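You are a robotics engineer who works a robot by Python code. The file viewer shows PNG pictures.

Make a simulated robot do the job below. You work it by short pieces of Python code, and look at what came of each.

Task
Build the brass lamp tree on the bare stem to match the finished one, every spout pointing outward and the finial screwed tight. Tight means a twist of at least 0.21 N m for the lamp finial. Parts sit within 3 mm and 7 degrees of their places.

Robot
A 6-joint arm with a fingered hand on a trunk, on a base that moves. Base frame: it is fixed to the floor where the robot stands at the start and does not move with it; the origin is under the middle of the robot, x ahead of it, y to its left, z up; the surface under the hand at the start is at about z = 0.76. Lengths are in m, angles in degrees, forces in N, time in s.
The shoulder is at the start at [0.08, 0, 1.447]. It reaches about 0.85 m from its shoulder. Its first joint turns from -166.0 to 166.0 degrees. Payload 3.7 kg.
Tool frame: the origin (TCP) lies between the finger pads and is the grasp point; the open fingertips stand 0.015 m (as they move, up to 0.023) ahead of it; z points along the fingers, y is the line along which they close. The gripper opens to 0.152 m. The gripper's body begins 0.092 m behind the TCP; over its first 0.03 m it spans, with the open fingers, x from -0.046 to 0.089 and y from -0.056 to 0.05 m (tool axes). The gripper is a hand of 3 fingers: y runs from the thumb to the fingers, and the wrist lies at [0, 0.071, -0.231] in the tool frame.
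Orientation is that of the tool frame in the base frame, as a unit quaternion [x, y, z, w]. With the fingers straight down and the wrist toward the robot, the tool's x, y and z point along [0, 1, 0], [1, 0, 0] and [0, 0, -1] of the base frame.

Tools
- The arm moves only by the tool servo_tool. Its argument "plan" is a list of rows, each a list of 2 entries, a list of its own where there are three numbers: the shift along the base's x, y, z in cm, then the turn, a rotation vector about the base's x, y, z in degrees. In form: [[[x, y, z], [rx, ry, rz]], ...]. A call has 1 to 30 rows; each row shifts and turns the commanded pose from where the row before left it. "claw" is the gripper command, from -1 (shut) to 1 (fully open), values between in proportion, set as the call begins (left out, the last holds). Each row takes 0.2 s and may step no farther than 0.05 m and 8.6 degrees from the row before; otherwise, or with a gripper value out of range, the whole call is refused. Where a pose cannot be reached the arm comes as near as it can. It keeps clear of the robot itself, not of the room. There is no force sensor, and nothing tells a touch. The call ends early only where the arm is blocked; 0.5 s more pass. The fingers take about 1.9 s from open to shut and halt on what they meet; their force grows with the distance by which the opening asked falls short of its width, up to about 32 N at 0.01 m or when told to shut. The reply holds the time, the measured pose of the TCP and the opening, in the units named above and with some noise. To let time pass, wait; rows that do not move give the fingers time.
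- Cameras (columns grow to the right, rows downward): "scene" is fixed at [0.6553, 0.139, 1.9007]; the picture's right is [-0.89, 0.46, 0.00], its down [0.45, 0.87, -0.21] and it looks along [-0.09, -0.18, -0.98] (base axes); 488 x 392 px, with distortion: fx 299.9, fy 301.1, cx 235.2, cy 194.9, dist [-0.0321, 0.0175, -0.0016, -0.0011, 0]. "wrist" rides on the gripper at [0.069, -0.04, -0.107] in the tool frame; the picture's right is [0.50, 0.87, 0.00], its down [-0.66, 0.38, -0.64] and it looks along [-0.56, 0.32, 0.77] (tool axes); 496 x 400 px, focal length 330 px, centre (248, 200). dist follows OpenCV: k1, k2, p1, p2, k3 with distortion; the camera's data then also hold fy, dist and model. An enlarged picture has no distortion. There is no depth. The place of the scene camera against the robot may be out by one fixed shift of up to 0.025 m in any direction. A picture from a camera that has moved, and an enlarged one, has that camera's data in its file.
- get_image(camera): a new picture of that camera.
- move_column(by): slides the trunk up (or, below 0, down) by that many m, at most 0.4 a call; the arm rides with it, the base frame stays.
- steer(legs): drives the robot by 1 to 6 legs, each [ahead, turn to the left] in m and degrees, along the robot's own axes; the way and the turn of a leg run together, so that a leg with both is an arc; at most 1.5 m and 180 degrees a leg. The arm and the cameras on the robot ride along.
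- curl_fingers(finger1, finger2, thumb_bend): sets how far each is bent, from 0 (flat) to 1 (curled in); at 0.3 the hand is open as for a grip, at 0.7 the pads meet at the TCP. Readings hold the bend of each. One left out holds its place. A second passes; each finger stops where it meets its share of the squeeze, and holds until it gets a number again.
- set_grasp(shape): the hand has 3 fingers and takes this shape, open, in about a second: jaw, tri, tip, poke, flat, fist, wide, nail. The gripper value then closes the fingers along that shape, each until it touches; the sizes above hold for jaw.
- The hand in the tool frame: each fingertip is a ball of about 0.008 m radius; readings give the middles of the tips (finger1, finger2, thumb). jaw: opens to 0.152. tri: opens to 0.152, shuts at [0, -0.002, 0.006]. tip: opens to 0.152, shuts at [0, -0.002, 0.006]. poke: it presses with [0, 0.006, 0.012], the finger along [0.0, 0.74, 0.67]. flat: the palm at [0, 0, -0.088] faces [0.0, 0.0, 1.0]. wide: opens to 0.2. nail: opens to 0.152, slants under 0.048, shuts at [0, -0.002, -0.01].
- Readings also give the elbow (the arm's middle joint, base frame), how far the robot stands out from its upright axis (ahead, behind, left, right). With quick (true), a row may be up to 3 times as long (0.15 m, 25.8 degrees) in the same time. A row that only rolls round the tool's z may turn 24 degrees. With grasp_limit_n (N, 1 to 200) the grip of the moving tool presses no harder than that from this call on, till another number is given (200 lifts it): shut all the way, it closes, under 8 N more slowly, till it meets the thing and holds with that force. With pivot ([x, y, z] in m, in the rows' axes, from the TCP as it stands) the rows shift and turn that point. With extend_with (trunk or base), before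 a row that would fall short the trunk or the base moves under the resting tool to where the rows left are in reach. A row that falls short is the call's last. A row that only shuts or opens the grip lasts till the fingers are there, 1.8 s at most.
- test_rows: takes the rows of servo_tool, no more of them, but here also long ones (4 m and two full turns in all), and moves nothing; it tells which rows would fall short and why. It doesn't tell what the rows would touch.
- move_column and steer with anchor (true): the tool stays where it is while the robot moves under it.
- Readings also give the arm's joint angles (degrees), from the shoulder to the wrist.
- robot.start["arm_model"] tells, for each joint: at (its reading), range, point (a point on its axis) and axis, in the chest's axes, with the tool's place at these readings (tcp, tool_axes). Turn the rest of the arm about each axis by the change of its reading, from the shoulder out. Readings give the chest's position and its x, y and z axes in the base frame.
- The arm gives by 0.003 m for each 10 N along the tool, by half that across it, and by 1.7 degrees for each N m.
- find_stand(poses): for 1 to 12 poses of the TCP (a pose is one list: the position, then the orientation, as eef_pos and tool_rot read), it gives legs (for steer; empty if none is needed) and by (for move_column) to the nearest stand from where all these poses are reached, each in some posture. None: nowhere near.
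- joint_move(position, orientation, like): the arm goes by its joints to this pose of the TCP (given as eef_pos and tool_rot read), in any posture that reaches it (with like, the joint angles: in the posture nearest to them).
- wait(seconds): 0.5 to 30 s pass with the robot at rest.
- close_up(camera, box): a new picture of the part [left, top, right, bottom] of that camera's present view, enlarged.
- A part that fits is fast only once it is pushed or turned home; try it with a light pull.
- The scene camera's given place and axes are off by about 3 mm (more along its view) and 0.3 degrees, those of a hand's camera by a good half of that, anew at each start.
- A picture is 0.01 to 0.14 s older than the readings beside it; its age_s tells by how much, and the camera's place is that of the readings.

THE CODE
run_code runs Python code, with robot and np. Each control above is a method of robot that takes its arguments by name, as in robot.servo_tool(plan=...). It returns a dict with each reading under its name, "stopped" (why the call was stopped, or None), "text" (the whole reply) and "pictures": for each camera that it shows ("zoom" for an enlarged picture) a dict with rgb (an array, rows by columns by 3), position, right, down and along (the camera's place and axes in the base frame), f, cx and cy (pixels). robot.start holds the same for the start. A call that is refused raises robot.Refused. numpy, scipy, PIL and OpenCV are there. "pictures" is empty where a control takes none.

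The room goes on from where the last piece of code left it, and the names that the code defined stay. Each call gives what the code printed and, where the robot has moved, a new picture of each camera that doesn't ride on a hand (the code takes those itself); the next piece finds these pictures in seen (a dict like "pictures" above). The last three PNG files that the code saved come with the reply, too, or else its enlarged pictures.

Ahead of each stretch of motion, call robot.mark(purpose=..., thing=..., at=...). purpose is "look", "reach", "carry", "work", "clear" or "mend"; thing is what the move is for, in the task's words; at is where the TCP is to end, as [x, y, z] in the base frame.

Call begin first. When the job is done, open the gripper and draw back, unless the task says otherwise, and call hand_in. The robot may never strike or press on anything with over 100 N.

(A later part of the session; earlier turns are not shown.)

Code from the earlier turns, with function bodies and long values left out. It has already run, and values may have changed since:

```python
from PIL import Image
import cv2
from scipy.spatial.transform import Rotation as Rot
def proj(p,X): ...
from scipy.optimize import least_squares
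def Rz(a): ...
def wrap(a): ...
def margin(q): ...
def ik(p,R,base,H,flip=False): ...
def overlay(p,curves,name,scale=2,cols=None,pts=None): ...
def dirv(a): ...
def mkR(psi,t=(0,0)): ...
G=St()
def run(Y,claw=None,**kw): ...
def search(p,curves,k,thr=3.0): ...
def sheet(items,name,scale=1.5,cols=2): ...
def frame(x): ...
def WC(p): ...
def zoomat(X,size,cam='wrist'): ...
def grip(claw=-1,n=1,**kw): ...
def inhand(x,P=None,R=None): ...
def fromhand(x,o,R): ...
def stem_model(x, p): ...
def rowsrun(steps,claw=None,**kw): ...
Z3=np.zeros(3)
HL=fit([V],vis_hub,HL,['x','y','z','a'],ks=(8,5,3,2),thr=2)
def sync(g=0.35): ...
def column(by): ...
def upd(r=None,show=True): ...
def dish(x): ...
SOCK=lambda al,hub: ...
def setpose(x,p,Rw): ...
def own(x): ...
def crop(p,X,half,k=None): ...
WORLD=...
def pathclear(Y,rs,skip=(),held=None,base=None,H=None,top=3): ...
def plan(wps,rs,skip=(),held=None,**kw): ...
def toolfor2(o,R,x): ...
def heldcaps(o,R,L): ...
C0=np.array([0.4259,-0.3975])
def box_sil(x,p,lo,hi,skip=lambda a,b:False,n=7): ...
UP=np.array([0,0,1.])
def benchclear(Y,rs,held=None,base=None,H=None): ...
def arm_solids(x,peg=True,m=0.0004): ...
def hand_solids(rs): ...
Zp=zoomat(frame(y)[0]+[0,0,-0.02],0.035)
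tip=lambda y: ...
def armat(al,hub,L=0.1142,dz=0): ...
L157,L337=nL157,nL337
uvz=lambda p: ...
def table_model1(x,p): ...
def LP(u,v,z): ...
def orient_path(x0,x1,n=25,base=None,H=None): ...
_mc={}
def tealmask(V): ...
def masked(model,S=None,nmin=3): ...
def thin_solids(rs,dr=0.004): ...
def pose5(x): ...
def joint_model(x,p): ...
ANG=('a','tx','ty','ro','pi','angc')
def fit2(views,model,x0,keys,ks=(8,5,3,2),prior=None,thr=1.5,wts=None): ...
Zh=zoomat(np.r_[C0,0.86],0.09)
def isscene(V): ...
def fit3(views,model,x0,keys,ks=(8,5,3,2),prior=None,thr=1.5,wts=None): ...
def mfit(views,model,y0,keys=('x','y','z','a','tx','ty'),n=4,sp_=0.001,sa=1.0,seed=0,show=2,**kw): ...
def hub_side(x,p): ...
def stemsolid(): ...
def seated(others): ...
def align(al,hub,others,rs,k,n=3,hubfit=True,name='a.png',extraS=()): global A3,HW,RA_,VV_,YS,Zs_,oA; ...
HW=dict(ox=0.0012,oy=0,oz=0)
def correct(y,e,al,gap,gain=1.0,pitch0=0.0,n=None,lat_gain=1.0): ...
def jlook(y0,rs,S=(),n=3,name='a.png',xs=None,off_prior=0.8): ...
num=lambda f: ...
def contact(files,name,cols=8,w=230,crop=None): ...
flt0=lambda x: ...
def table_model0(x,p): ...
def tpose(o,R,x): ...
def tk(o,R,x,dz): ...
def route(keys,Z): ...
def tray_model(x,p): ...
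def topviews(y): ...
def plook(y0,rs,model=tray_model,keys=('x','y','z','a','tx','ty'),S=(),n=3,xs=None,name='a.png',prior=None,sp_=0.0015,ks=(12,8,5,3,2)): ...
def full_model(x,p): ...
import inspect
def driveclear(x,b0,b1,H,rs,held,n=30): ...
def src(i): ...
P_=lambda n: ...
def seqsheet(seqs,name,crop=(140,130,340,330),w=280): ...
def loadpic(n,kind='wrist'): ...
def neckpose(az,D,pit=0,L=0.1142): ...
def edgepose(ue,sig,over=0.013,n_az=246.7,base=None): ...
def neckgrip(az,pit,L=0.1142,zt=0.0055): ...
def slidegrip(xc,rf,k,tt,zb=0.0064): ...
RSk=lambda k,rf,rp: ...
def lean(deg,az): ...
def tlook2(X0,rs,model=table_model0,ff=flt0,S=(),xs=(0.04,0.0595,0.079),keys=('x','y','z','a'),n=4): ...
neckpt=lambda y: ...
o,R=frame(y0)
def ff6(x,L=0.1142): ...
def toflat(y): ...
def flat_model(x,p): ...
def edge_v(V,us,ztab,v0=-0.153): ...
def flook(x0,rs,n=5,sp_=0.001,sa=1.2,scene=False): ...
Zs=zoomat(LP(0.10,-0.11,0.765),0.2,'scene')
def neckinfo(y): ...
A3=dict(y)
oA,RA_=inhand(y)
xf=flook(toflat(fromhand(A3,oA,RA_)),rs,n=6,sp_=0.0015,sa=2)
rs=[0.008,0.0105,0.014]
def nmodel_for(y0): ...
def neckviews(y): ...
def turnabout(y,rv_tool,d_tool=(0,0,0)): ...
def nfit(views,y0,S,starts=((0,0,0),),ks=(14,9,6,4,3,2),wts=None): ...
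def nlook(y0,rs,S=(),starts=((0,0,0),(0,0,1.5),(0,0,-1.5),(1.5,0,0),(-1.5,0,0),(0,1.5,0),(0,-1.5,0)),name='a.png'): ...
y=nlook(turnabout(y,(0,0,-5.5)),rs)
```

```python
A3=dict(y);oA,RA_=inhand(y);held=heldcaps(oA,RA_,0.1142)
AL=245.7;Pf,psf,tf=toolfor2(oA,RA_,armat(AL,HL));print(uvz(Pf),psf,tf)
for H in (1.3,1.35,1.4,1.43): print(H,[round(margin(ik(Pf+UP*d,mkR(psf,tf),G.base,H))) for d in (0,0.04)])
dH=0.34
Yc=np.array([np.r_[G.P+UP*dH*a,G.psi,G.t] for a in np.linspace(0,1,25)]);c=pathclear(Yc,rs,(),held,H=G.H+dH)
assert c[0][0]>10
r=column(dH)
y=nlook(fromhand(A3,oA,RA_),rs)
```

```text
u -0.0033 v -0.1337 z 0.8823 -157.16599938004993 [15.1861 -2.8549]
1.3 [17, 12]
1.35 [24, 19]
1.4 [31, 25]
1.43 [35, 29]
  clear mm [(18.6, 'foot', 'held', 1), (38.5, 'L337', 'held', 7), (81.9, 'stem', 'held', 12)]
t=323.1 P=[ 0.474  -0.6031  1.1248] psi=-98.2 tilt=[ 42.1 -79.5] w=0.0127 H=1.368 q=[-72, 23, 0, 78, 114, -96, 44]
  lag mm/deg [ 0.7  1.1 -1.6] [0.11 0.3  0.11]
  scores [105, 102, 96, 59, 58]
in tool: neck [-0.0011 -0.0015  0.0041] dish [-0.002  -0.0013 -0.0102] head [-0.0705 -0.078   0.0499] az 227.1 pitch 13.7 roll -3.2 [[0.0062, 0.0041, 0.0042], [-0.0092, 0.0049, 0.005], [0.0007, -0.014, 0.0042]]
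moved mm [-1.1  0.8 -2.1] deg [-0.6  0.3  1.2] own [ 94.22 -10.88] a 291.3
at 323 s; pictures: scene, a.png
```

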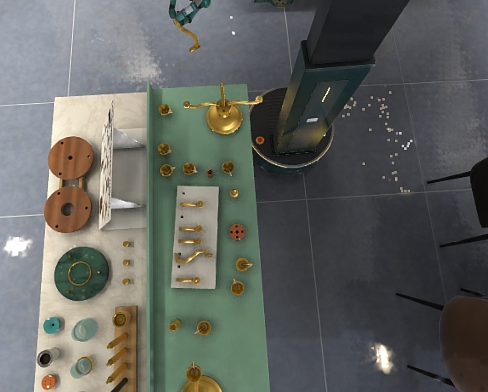

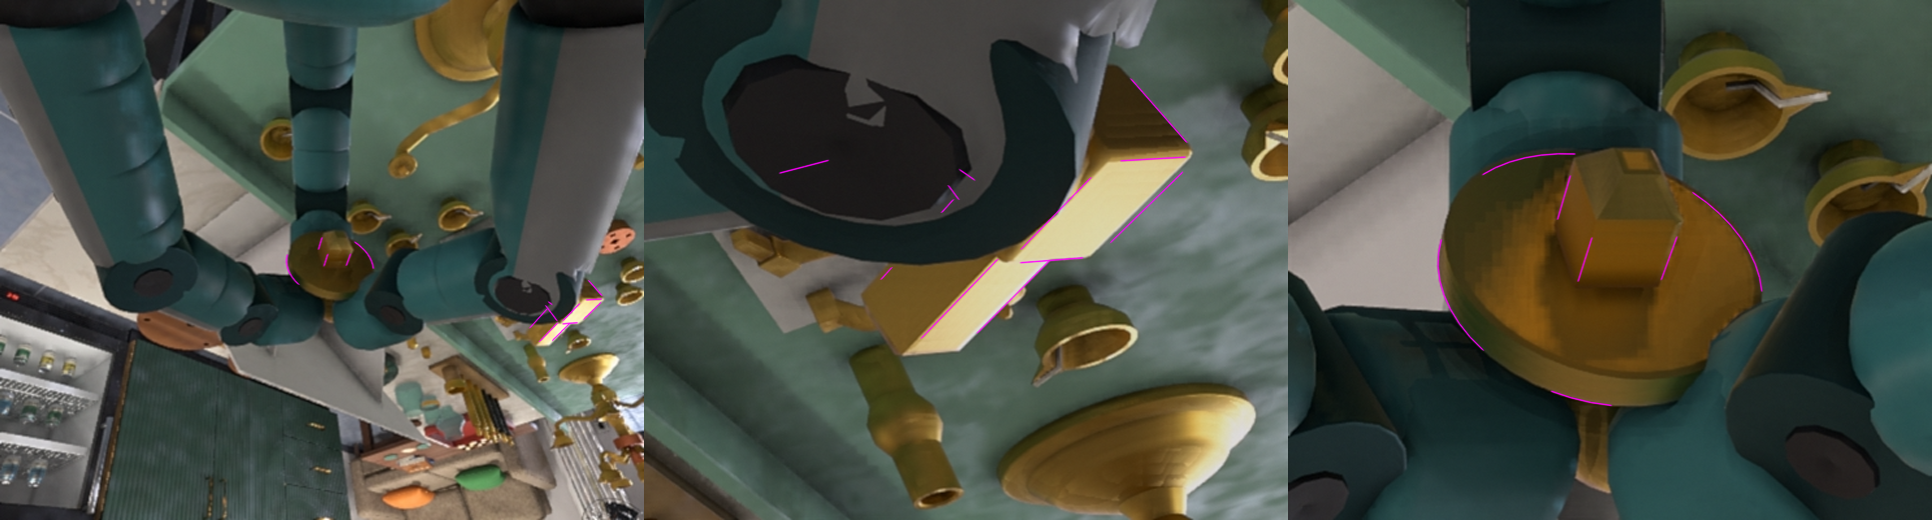

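```python
A3=dict(y);oA,RA_=inhand(y);held=heldcaps(oA,RA_,0.1142)
Pf,psf,tf=toolfor2(oA,RA_,armat(AL,HL));Pp=Pf+UP*0.034+np.r_[dirv(AL),0]*0.012
x1=np.r_[Pp,psf,tf];Z=orient_path(G.cmd,x1);print(uvz(G.P),uvz(Pp))
keys=[(0,G.cmd[:3]),(0.5,LP(0.05,-0.185,1.02)),(0.85,LP(0.008,-0.168,0.94)),(1,Pp)]
Y,ok,c=plan(route(keys,Z),rs,held=held,wmax=8.0,blend=0.4);benchclear(Y,rs,held)
assert ok and c>8
r=run(Y);sync()
y=nlook(fromhand(A3,oA,RA_),rs)
```

```text
u 0.1255 v -0.1698 z 1.1248 u -0.0025 v -0.1464 z 0.9178
rows 16 min margin 14.1 end margin 22.4 max joint step 9.1 max tilt 89.9
  clear mm [(8.6, 'hubL', 'held', 16), (17.3, 'stem', 'held', 16), (23.6, 'L157', 'held', 16)]
  bench (0.106, 'held', 16)
t=326.8 P=[ 0.365  -0.5307  0.9166] psi=-157.5 tilt=[13.9 -2.4] w=0.0126 H=1.369 q=[-91, 11, 0, 107, 38, -85, 150]
  lag mm/deg [-0.4  1.2 -0.4] [ 0.02 -0.    0.3 ]
  scores [94, 71, 59, 56, 51]
in tool: neck [ 0.0019 -0.0032 -0.0002] dish [ 0.0003 -0.0031 -0.0145] head [-0.0667 -0.0776  0.0501] az 226.4 pitch 16.3 roll -4.5 [[0.0062, 0.0041, 0.0042], [-0.0092, 0.0049, 0.005], [0.0005, -0.0144, 0.0053]]
moved mm [ 1.  -3.5 -1. ] deg [-2.9 -0.4  0.9] own [ 1.26 -2.63] a 246.7
at 327 s; pictures: scene, a.png
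```

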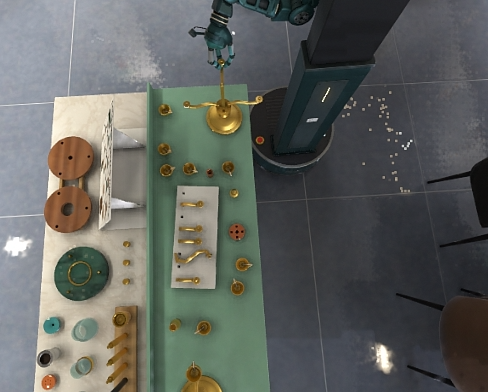

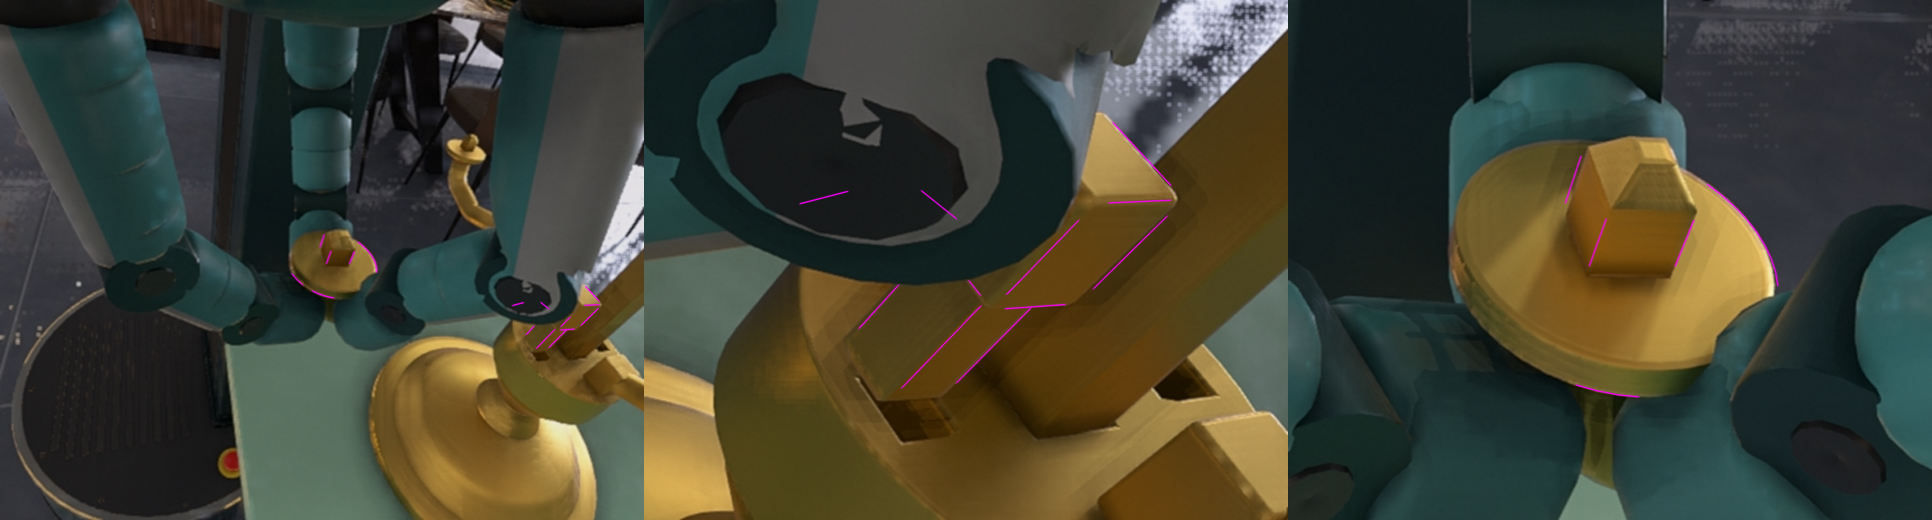

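```python
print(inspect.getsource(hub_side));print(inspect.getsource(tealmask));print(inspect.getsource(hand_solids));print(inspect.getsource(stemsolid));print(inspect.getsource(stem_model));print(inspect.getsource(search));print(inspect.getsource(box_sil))
o,R=frame(y)
Zs=zoomat(o+R@[0.06,0,0.02],0.17,'scene');Zp=zoomat(SOCK(AL,HL)+UP*0.012,0.045);Zh=zoomat(np.r_[C0,0.86],0.1)
sheet([(Zs,full_model(y,Zs)),(Zp,hub_side(dict(HL,ks=range(4)),Zp)),Zs,Zh],'a.png',scale=1.9)
```

```text
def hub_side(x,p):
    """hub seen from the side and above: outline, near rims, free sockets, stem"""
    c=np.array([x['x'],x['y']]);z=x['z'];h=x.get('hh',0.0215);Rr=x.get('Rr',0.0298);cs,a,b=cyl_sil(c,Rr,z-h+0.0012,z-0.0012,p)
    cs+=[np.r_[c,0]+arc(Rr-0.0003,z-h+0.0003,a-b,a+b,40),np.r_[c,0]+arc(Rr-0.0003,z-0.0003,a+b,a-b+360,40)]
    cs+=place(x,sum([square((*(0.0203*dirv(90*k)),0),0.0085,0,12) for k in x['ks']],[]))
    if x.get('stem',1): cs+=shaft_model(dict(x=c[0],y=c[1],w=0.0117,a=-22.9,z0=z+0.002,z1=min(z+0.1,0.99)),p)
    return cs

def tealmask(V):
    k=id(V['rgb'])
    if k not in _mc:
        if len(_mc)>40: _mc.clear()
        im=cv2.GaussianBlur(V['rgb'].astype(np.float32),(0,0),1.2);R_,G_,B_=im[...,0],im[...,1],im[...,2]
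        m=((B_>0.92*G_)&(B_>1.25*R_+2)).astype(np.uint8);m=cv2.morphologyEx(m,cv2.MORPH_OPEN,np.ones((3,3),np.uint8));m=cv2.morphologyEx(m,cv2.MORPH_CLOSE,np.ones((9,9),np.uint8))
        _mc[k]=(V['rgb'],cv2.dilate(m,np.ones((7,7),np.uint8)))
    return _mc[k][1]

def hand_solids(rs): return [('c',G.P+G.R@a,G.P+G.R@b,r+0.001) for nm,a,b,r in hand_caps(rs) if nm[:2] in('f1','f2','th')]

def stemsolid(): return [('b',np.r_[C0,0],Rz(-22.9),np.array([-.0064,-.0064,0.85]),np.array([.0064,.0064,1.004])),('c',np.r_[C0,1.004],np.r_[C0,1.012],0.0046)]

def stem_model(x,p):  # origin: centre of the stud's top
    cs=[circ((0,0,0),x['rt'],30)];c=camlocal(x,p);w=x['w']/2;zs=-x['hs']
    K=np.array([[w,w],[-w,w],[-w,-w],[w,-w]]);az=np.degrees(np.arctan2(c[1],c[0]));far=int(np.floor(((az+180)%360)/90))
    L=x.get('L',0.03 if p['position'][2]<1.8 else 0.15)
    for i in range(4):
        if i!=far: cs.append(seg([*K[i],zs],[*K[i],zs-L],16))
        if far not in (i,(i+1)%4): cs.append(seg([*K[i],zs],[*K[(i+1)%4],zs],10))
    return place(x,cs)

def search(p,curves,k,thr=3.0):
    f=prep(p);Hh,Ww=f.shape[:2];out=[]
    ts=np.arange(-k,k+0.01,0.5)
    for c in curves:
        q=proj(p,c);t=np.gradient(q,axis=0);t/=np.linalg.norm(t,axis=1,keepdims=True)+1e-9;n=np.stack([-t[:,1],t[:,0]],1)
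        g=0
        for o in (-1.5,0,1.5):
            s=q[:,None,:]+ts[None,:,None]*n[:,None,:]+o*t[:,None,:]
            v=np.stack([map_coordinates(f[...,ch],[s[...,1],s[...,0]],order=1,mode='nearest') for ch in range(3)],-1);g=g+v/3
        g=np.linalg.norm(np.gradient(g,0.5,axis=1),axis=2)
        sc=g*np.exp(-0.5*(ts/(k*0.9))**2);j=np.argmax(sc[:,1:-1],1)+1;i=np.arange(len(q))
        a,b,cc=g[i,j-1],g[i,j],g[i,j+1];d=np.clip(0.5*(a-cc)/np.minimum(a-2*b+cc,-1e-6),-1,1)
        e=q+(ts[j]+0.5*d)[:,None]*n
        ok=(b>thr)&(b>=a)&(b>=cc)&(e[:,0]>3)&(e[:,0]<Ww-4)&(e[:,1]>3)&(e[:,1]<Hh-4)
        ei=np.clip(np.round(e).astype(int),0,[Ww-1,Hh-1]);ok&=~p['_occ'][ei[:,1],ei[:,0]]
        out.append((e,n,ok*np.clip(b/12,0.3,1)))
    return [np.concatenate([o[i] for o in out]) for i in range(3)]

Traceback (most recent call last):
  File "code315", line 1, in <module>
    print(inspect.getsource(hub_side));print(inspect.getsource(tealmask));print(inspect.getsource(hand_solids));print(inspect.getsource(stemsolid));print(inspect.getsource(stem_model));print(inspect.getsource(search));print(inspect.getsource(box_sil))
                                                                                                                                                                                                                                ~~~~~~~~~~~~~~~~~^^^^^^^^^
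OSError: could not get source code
at 327 s; pictures: none, as the robot has not moved
```

```python
o,R=frame(y)
Zs=zoomat(o+R@[0.06,0,0.02],0.17,'scene');Zp=zoomat(SOCK(AL,HL)+UP*0.012,0.045);Zh=zoomat(np.r_[C0,0.86],0.1)
sheet([(Zs,full_model(y,Zs)),Zp,Zs,(Zh,hub_side(dict(HL,ks=range(4)),Zh))],'a.png',scale=1.9)
```

```text
at 327 s; pictures: a.png
```

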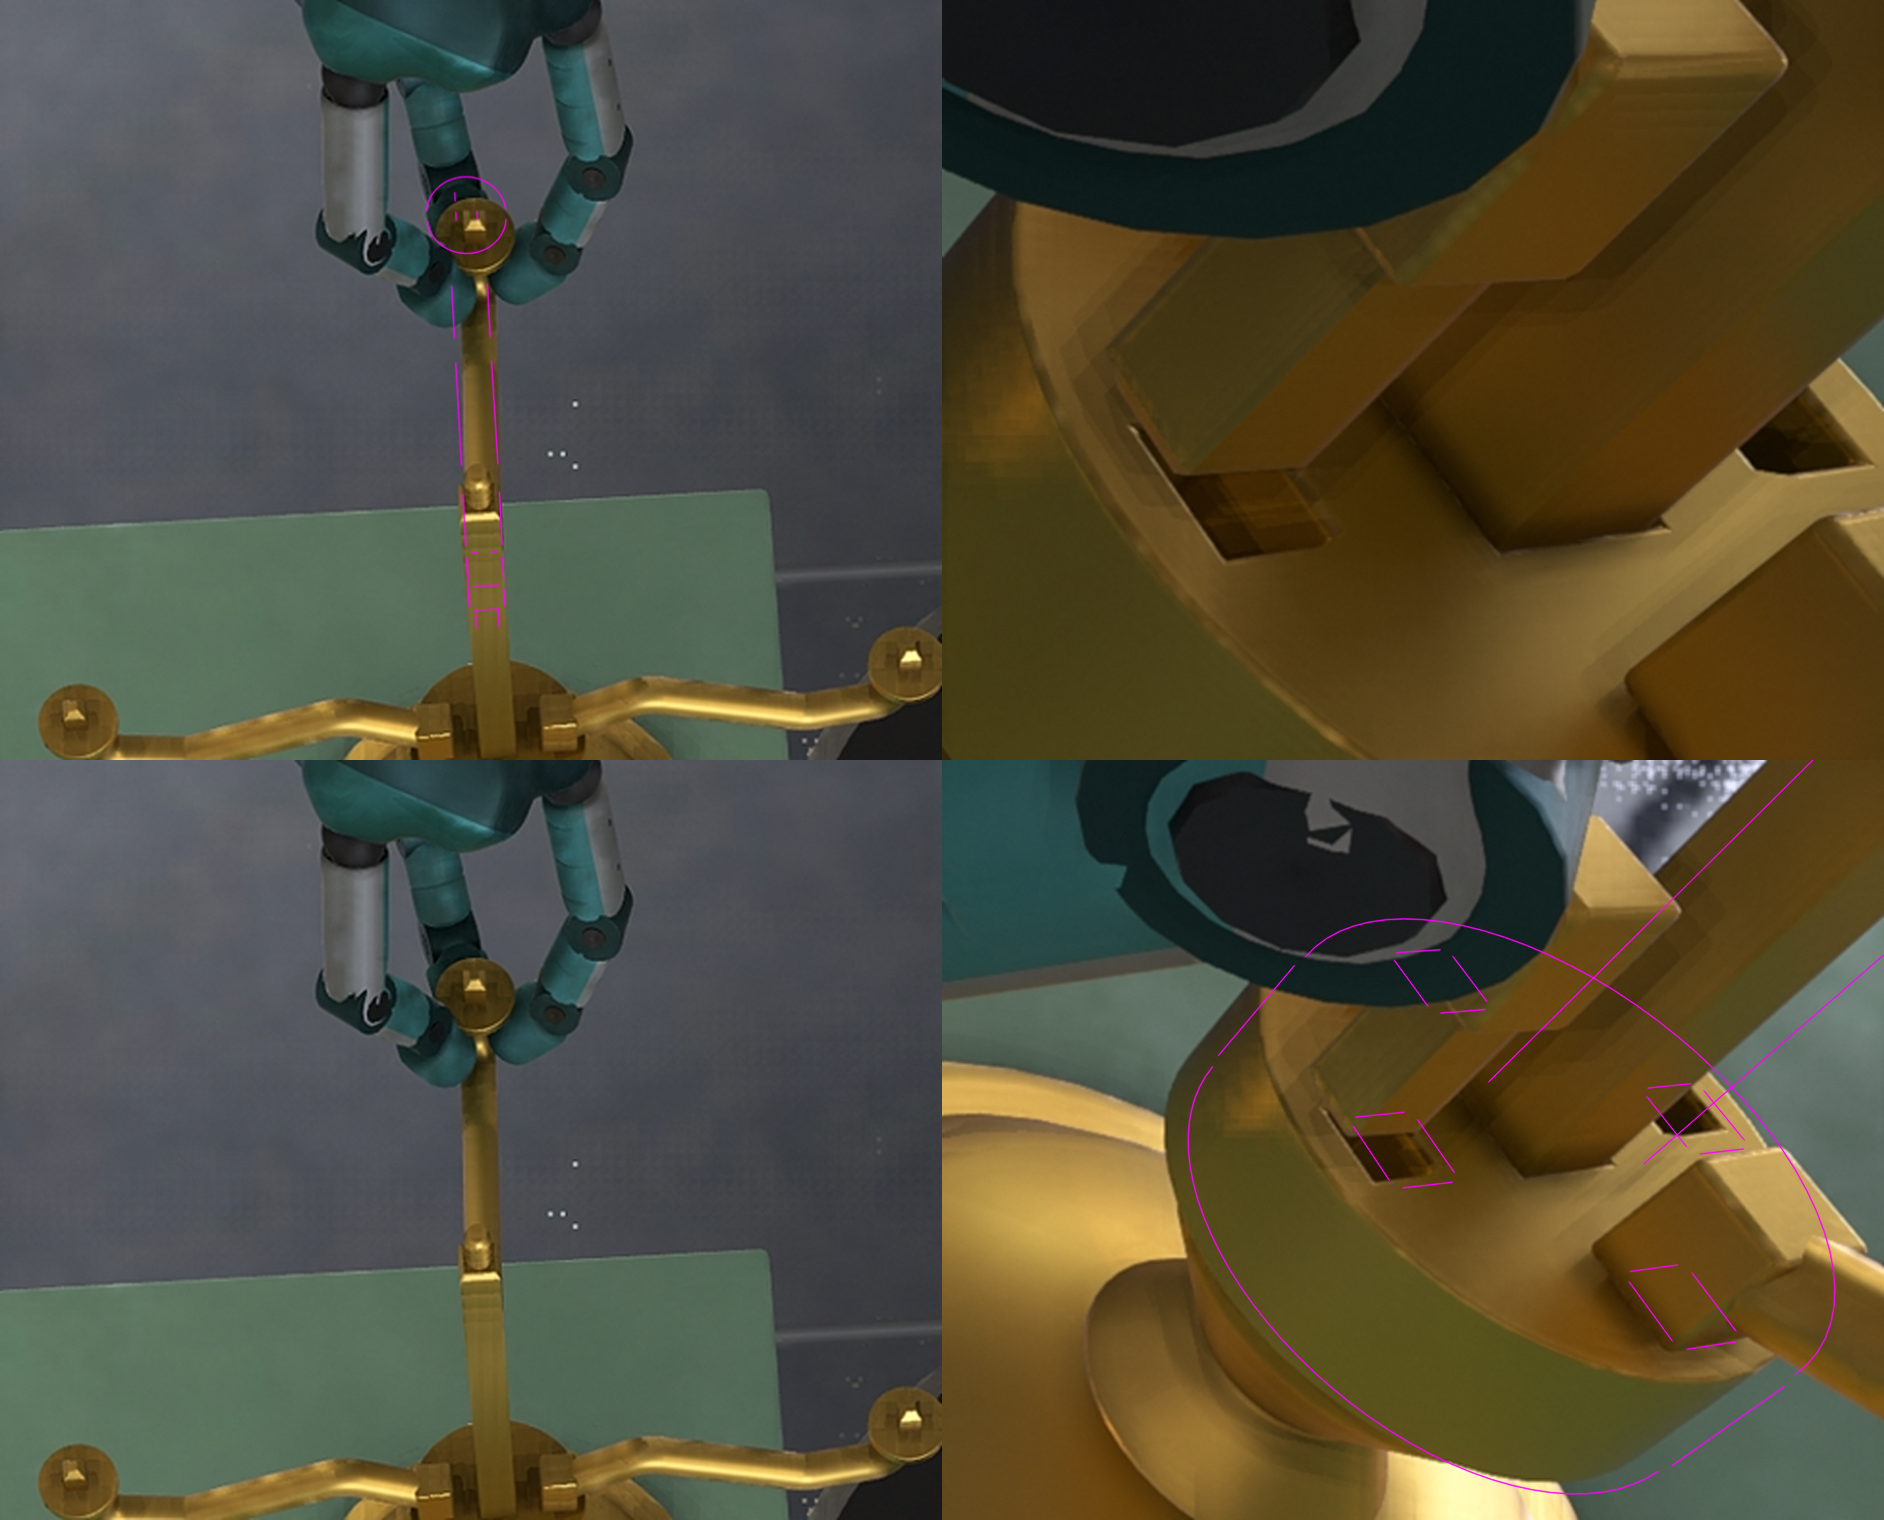

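```python
def darkmask(V):
    """teal mask widened by the fingers' dark and grey parts"""
    M=tealmask(V);im=cv2.GaussianBlur(V['rgb'].astype(np.float32),(0,0),1.2);R_,G_,B_=im[...,0],im[...,1],im[...,2]
    return M,(B_>0.8*R_)&(B_>0.85*G_)
def fingerocc(V,rs):
    """zero out edges on the fingers: inside the (fat) finger solids and not brass-coloured"""
    if isscene(V) or '_focc' in V: return V
    M,grey=darkmask(V);h_,w_=M.shape;F=np.zeros((h_,w_),np.uint8)
    for k,a,b,r_ in hand_solids(rs):
        for s in np.linspace(0,1,8):
            c=a+(b-a)*s;d=(c-V['position'])@V['along']
            if d>0.02: cv2.circle(F,tuple(np.clip(proj(V,c)[0],-3e4,3e4).astype(int).tolist()),int((r_+0.001)/d*V['f']),1,-1)
    add=cv2.dilate(cv2.morphologyEx((grey&(F>0)).astype(np.uint8),cv2.MORPH_OPEN,np.ones((5,5),np.uint8)),np.ones((9,9),np.uint8))
    _mc[id(V['rgb'])]=(V['rgb'],np.maximum(M,add));V['_focc']=1;return V
def shifted(V,d): q={k:v for k,v in V.items() if not k.startswith('_')};q['position']=np.array(V['position'])-d;return q
def hubS(hub): return [('b',np.array([hub['x'],hub['y'],hub['z']]),Rz(hub['a']),np.array([-.028,-.028,-0.03]),np.array([.028,.028,0.0008]))]
def nalign(al,hub,others,rs,k,y0,starts=((0,0,0),(0,0,1.),(0,0,-1.),(1.,0,0),(-1.,0,0),(0,1.,0),(0,-1.,0)),hubmodel=hub_side,extraS=(),wsc=1.5,name='a.png'):
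    global HW,A3,oA,RA_
    d0=np.array([HW['ox'],HW['oy'],-HW['oz']]);o,R=frame(y0);ts=thin_solids(rs,0.004)
    Wc=fingerocc(WC(G.W),rs);Zh=fingerocc(zoomat(np.array([hub['x'],hub['y'],hub['z']])-d0,0.1),rs);Zp=fingerocc(zoomat(SOCK(al,hub)-d0+UP*0.008,0.05),rs)
    VV=[fingerocc(V,rs) for V in neckviews(y0)];Zs=zoomat(o+R@[y0['L']*0.5,0,0.02],0.17,'scene')
    sh=lambda L_: [dict(t,x=t['x']-d0[0],y=t['y']-d0[1],z=t['z']-d0[2]) for t in L_]
    mh=masked(hubmodel,ts+arm_solids(y0)+seated(sh(others))+list(extraS))
    X=mfit([Zh,Zp],mh,dict(hub,x=hub['x']-d0[0],y=hub['y']-d0[1],z=hub['z']-d0[2],ks=k),keys=('x','y','z'),n=5,sp_=0.0012,ks=(14,9,6,4,3,2),show=2)
    d=np.array([hub['x']-X['x'],hub['y']-X['y'],hub['z']-X['z']]);HW.update(ox=d[0],oy=d[1],oz=-d[2]);print('scene minus wrist mm',(d*1e3).round(1))
    st=[(s[0],s[1]-d,s[2]-d,s[3]) if s[0]=='c' else (s[0],s[1]-d,*s[2:]) for s in stemsolid()]
    SS=ts+st+hubS(X)+seated(sh(others))+list(extraS);Zs2=shifted(Zs,d)
    yw=nfit([Wc]+VV+[Zp],y0,SS,starts);best=None
    for f_ in (0,0.002,-0.002):
        c=dish(yw)-Wc['position'];y1=dict(yw,**dict(zip('xyz',frame(yw)[0]+c/np.linalg.norm(c)*f_)))
        y=nfit([Wc]+VV+[Zp,Zs2],y1,SS,((0,0,0),),wts=[1,1,1,1,wsc])
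        if best is None or y['sc']>best['sc']: best=y
    y=best
    for nm,q in (('wrist',yw),('joint',y)):
        e=tip(q)-SOCK(al,X);print(nm,'out %.1f left %.1f up %.1f'%(e[:2]@dirv(al)*1e3,e[:2]@dirv(al+90)*1e3,e[2]*1e3),'roll,pitch',own(q),'yaw err %.1f'%wrap(q['a']-al))
    o2,Rn=inhand(y);print('in-hand change mm',((o2-oA)*1e3).round(1),'deg',Rot.from_matrix(RA_.T@Rn).as_rotvec(degrees=True).round(1));neckinfo(y)
    oA,RA_=o2,Rn;A3=dict(y);m=masked(full_model,SS);C=crop(Zs2,frame(y)[0]+frame(y)[1]@[y['L']*0.6,0,0.02],130)
    sheet([(Zh,mh(X,Zh)),(Zp,mh(X,Zp)+m(y,Zp)),(VV[1],m(y,VV[1])),(C,m(y,C))],name,scale=1.7)
    return y,e,X
HW=dict(ox=0.002,oy=-0.002,oz=0.0)
y,e,XH=nalign(AL,HL,[L157,L337],rs,(1,3),y)
```

```text
50 {'x': 0.4234, 'y': -0.4013, 'z': 0.8623}
   50 {'x': 0.4234, 'y': -0.4013, 'z': 0.8623}
scene minus wrist mm [ 2.5  3.6 -2. ]
  scores [116, 102, 93, 85, 79]
  scores [131]
  scores [132]
  scores [128]
wrist out 13.6 left 3.4 up 9.5 roll,pitch [ 1.23 -3.31] yaw err 1.8
joint out 8.6 left 1.0 up 7.9 roll,pitch [ 0.63 -1.43] yaw err 0.1
in-hand change mm [ 1.2 -0.2  1.4] deg [ 0.9 -1.3 -0. ]
in tool: neck [-0.0009 -0.0022  0.0031] dish [-0.0022 -0.002  -0.0111] head [-0.0693 -0.0782  0.0512] az 227.2 pitch 15.0 roll -4.1 [[0.0062, 0.0041, 0.0042], [-0.0092, 0.0049, 0.005], [0.0005, -0.0144, 0.0053]]
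at 327 s; pictures: a.png
```

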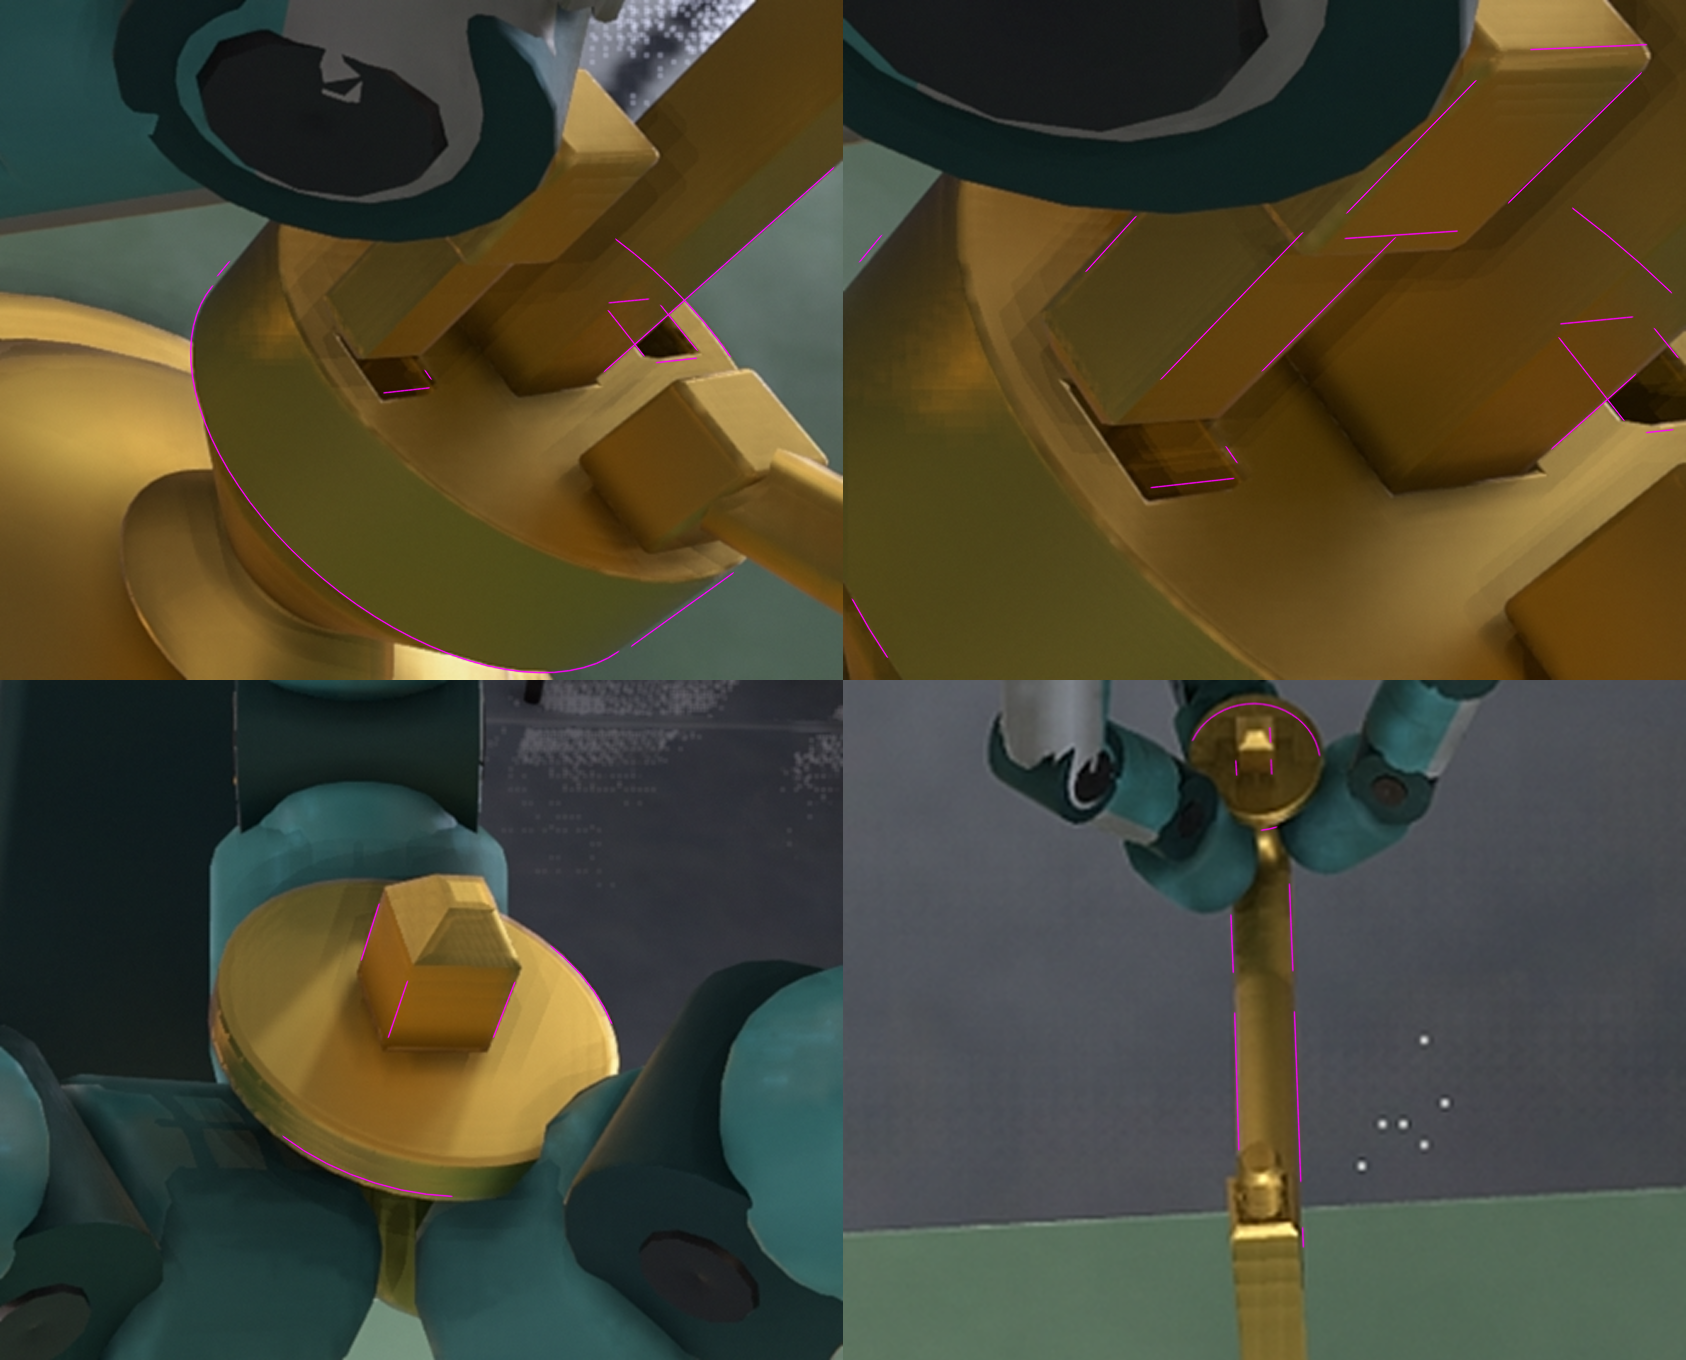

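```python
def show1(Vs,name,scale=2.0,cols=2,enh_=True,curves=None):
    ims=[]
    for i,V in enumerate(Vs):
        q=dict(V)
        if enh_:
            lab=cv2.cvtColor(V['rgb'],cv2.COLOR_RGB2LAB);lab[...,0]=cv2.createCLAHE(3.0,(3,3)).apply(lab[...,0]);q['rgb']=cv2.cvtColor(lab,cv2.COLOR_LAB2RGB)
        im=overlay(q,curves[i] if curves else [],None,scale)
        if not isscene(V): im=im[::-1,::-1]
        T=np.zeros((int(400*scale),int(496*scale),3),np.uint8);T[:im.shape[0],:im.shape[1]]=im;ims.append(T)
    while len(ims)%cols and len(ims)>cols: ims.append(ims[0]*0)
    Image.fromarray(np.concatenate([np.concatenate(ims[i:i+cols],1) for i in range(0,len(ims),cols)],0)).save(name)
def pk(Vs,X,Y,scale=2.0,cols=2):
    i=int(X//(496*scale))+cols*int(Y//(400*scale));V=Vs[i];u=(X%(496*scale)+0.5)/scale-0.5;v=(Y%(400*scale)+0.5)/scale-0.5
    return V,(np.array([u,v]) if isscene(V) else np.array([495-u,399-v]))
o,R=frame(y)
PV=[zoomat(o+R@[0,0,-0.003],0.052),zoomat(SOCK(AL,XH)*0.4+np.array([XH['x'],XH['y'],XH['z']])*0.6,0.06),zoomat(dish(y)+UP*0.003,0.034),crop(zoomat(o+R@[0.08,0,0.02],0.17,'scene'),dish(y)*0.7+o*0.3+[0.0025,0.0036,0],100)]
show1(PV,'a.png')
```

```text
at 327 s; pictures: a.png
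```

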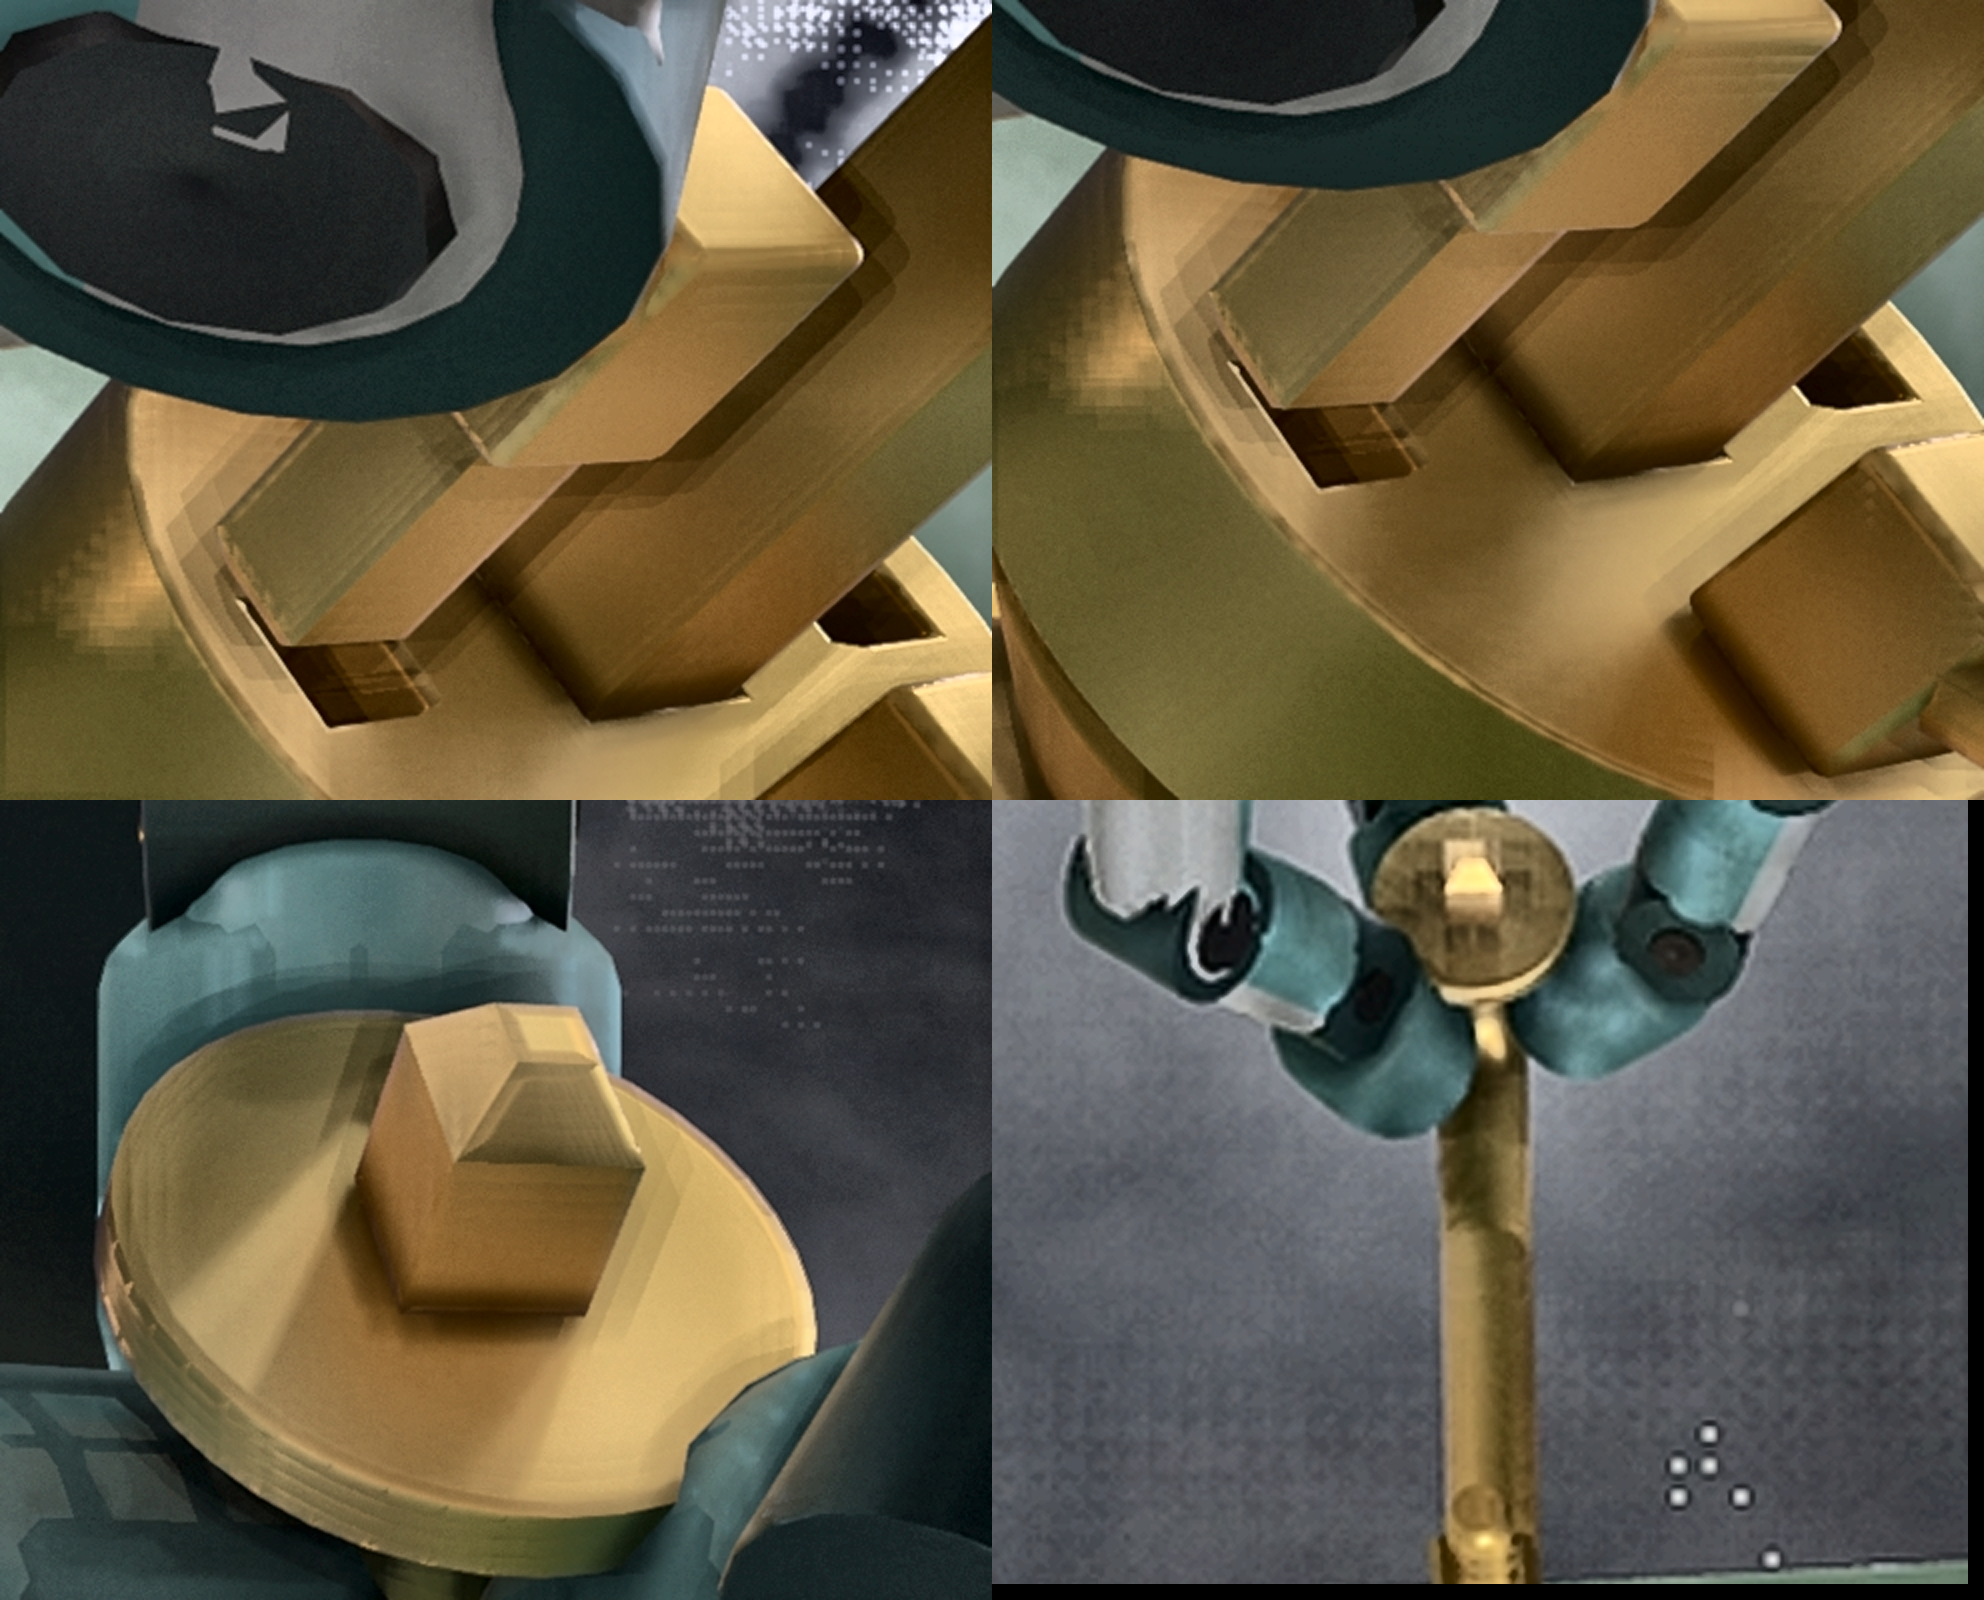

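```python
def solve(pose0,obs,keys=('x','y','z','a','tx','ty'),dims=None,prior=None,lines=(),show=True):
    """obs: (view,uv,point(dims)->local xyz,weight in 1/px); lines: (view,uv,A,B,offset_m,w)"""
    dims=dims or {};prior=prior or {};names=list(keys)+list(dims);sc=np.array([1. if k in ANG else 1e-3 for k in names])
    def mk(p):
        x=dict(pose0);D={k:v[0] for k,v in dims.items()}
        for i,k in enumerate(names):
            if k in dims: D[k]+=p[i]*sc[i]
            else: x[k]=x[k]+p[i]*sc[i]
        return x,D
    def f(p):
        x,D=mk(p);o,R=frame(x);r=[(proj(V,o+R@np.array(X(D) if callable(X) else X,float))[0]-uv_)*w for V,uv_,X,w in obs]
        for V,uv_,A,B,w in lines:
            a,b=proj(V,np.array([o+R@np.array(A,float),o+R@np.array(B,float)]));t=(b-a)/np.linalg.norm(b-a);r.append([((uv_-a)@[-t[1],t[0]])*w])
        r+=[[(D[k]-v[0])/v[1]] for k,v in dims.items()]+[[(x[k]-v[0])/v[1]] for k,v in prior.items()];return np.concatenate(r)
    s=least_squares(f,np.zeros(len(names)));x,D=mk(s.x);sd=np.sqrt(np.diag(np.linalg.pinv(s.jac.T@s.jac)))
    if show: print({k:(round(float((x|D)[k]),1 if k in ANG else 4),round(float(e),2)) for k,e in zip(names,sd)},'res',s.fun.round(1))
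    return x,D
p_=lambda X,Y: pk(PV,X,Y)
hb=dict(x=XH['x'],y=XH['y'],z=XH['z'],a=245.7,tx=0,ty=0)
ho=[(*p_(330,727),lambda D:(D['rs']+D['w'],D['w'],0),1),(*p_(441,707),lambda D:(D['rs']-D['w'],D['w'],0),0.4),(*p_(237,598),lambda D:(D['rs']+D['w'],-D['w'],0),1),
    (*p_(594,721),lambda D:(D['c'],D['c'],0),1),(*p_(752,698),lambda D:(-D['c'],D['c'],0),1),(*p_(945,635),lambda D:(-D['rs']-D['w'],D['w'],0),1),
    (*p_(1321,490),lambda D:(D['rs']+D['w'],D['w'],0),1),(*p_(1575,484),lambda D:(D['c'],D['c'],0),1),(*p_(1733,460),lambda D:(-D['c'],D['c'],0),1),(*p_(1922,402),lambda D:(-D['rs']-D['w'],D['w'],0),1),(*p_(1230,364),lambda D:(D['rs']+D['w'],-D['w'],0),1)]
hx,hD=solve(hb,ho,keys=('x','y','z','a'),dims=dict(rs=(0.0203,0.0001),w=(0.00425,0.0002),c=(0.0062,0.0002)))
dW=np.array([HL['x']-hx['x'],HL['y']-hx['y'],HL['z']-hx['z']]);print('scene minus wrist',dW)
def armobs(dW):
    S=lambda X,Y: (shifted(p_(X,Y)[0],dW),p_(X,Y)[1])
    ob=[(*p_(287,645),lambda D:(D['p'],D['p'],-D['pl']),1),(*p_(403,639),lambda D:(-D['p'],D['p'],-D['pl']),1),(*p_(218,533),lambda D:(D['p'],-D['p'],-D['pl']),0.7),
    (*p_(493,465),lambda D:(D['h'],D['h'],0),0.6),(*p_(660,458),lambda D:(-D['h'],D['h'],0),0.7),(*p_(698,252),lambda D:(D['h'],D['h'],D['hh']),0.4),(*p_(866,256),lambda D:(-D['h'],D['h'],D['hh']),0.6),(*p_(717,86),lambda D:(-D['h'],-D['h'],D['hh']),0.5)]
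    for (X,Y),sx,sy,k in (((355,1181),1,-1,0),((402,1313),1,1,0),((586,1316),-1,1,0),((405,1024),1,-1,1),((457,1161),1,1,1),((645,1167),-1,1,1),((516,1063),1,1,2),((598,1064),-1,1,2),((495,1004),1,-1,2),((578,1007),-1,-1,2)):
        ob.append((*p_(X,Y),(lambda sx,sy,k: lambda D:(D['L']+sx*(D['b'] if k<2 else D['t']),sy*(D['b'] if k<2 else D['t']),0.034+(0,D['h1'],D['h2'])[k]))(sx,sy,k),0.8))
    os_=[(*S(1473.5,900),lambda D:(D['L'],0,0.034),0.7),(*S(1470,850),lambda D:(D['L'],0,0.034+D['h2']),0.5)]
    ln=[(*S(1484.5,1200),(0.0825,0,0.0061),(0.108,0,0.0123),0.8),(*S(1490.5,1500),(0.0284,0,0.0237),(0.0825,0,0.0061),0.8)]
    return ob,os_,ln
DM=dict(p=(0.0039,0.0002),pl=(0.018,0.001),h=(0.0059,0.0002),hh=(0.016,0.0003),L=(0.1142,0.0003),b=(0.0035,0.0001),t=(0.0017,0.0003),h1=(0.0071,0.0003),h2=(0.0104,0.0004))
ob,os_,ln=armobs(dW)
def rep(q,hx,al=None):
    al=AL if al is None else al;e=tip(q)-SOCK(al,hx);print('   out %.1f left %.1f up %.1f'%(e[:2]@dirv(al)*1e3,e[:2]@dirv(al+90)*1e3,e[2]*1e3),'roll,pitch',own(q),'yaw err %.1f'%wrap(q['a']-al));return e
ya,Da=solve(y,ob,dims=DM);rep(ya,hx)
yb,Db=solve(y,ob+os_,dims=DM,lines=ln);rep(yb,hx);neckinfo(yb)
```

```text
{'x': (0.4235, 0.05), 'y': (-0.4015, 1.27), 'z': (0.8625, 0.94), 'a': (247.4, 0.13), 'rs': (0.0203, 0.1), 'w': (0.0044, 0.06), 'c': (0.0064, 0.07)} res [ 0.7 -0.8 -1.  -0.8 -1.2 -0.7  1.6 -0.7  0.1  0.2 -0.9 -0.8  1.   0.4 -0.   0.5  0.3  0.5 -0.3  1.3 -1.   0.5 -0.3  0.7  1.1]
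scene minus wrist [ 0.0024  0.0038 -0.0022]
{'x': (0.4124, 0.08), 'y': (-0.4266, 0.79), 'z': (0.8892, 0.53), 'a': (-115.0, 0.3), 'tx': (-1.7, 0.25), 'ty': (0.2, 0.19), 'p': (0.0039, 0.06), 'pl': (0.0189, 0.22), 'h': (0.0057, 0.08), 'hh': (0.0162, 0.16), 'L': (0.1142, 0.29), 'b': (0.0035, 0.04), 't': (0.0015, 0.04), 'h1': (0.0073, 0.12), 'h2': (0.0101, 0.14)} res [-2.3 -0.8  1.2  0.1  1.1  0.8  0.3 -0.   0.2  0.5  0.9 -1.6 -0.3  0.2 -0.3  0.5 -0.7  1.   0.3 -0.7  0.1 -0.3 -0.6 -0.6  0.9 -0.1 -0.2  0.4 -0.3  0.5 -0.6
 -0.3  0.2  0.1  0.8 -0.  -0.1  0.9 -1.   0.6  0.1 -0.2 -0.7  0.7 -0.8]
   out 7.7 left 0.4 up 5.7 roll,pitch [ 0.54 -1.67] yaw err -0.7
{'x': (0.4125, 0.06), 'y': (-0.4283, 0.27), 'z': (0.8904, 0.21), 'a': (-114.3, 0.12), 'tx': (-2.2, 0.15), 'ty': (0.4, 0.18), 'p': (0.0039, 0.06), 'pl': (0.0186, 0.16), 'h': (0.0056, 0.07), 'hh': (0.016, 0.15), 'L': (0.1141, 0.28), 'b': (0.0034, 0.03), 't': (0.0015, 0.04), 'h1': (0.0071, 0.09), 'h2': (0.0098, 0.09)} res [-2.4 -0.8  1.5  0.4  1.7  1.1 -0.3 -0.3  0.4  0.5  0.1 -1.7 -0.6  0.2 -0.1  0.4  0.3  1.2  0.5 -0.6  0.6  0.  -0.2 -0.5  0.4 -0.1 -0.3  0.5 -0.7  0.5 -0.8
 -0.2  0.3  0.2  1.   0.1 -2.   3.1 -1.2  2.9  1.4 -0.1 -0.2  0.6 -1.3  0.1 -0.3 -1.1 -0.8  0.  -1.5]
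   out 9.5 left 1.2 up 6.9 roll,pitch [ 0.52 -2.15] yaw err -0.0
in tool: neck [-0.0006 -0.0021  0.0025] dish [-0.002  -0.0021 -0.0117] head [-0.0683 -0.0779  0.0519] az 227.4 pitch 15.7 roll -4.0 [[0.0062, 0.0041, 0.0042], [-0.0092, 0.0049, 0.005], [0.0005, -0.0144, 0.0053]]
at 327 s; pictures: none, as the robot has not moved
```

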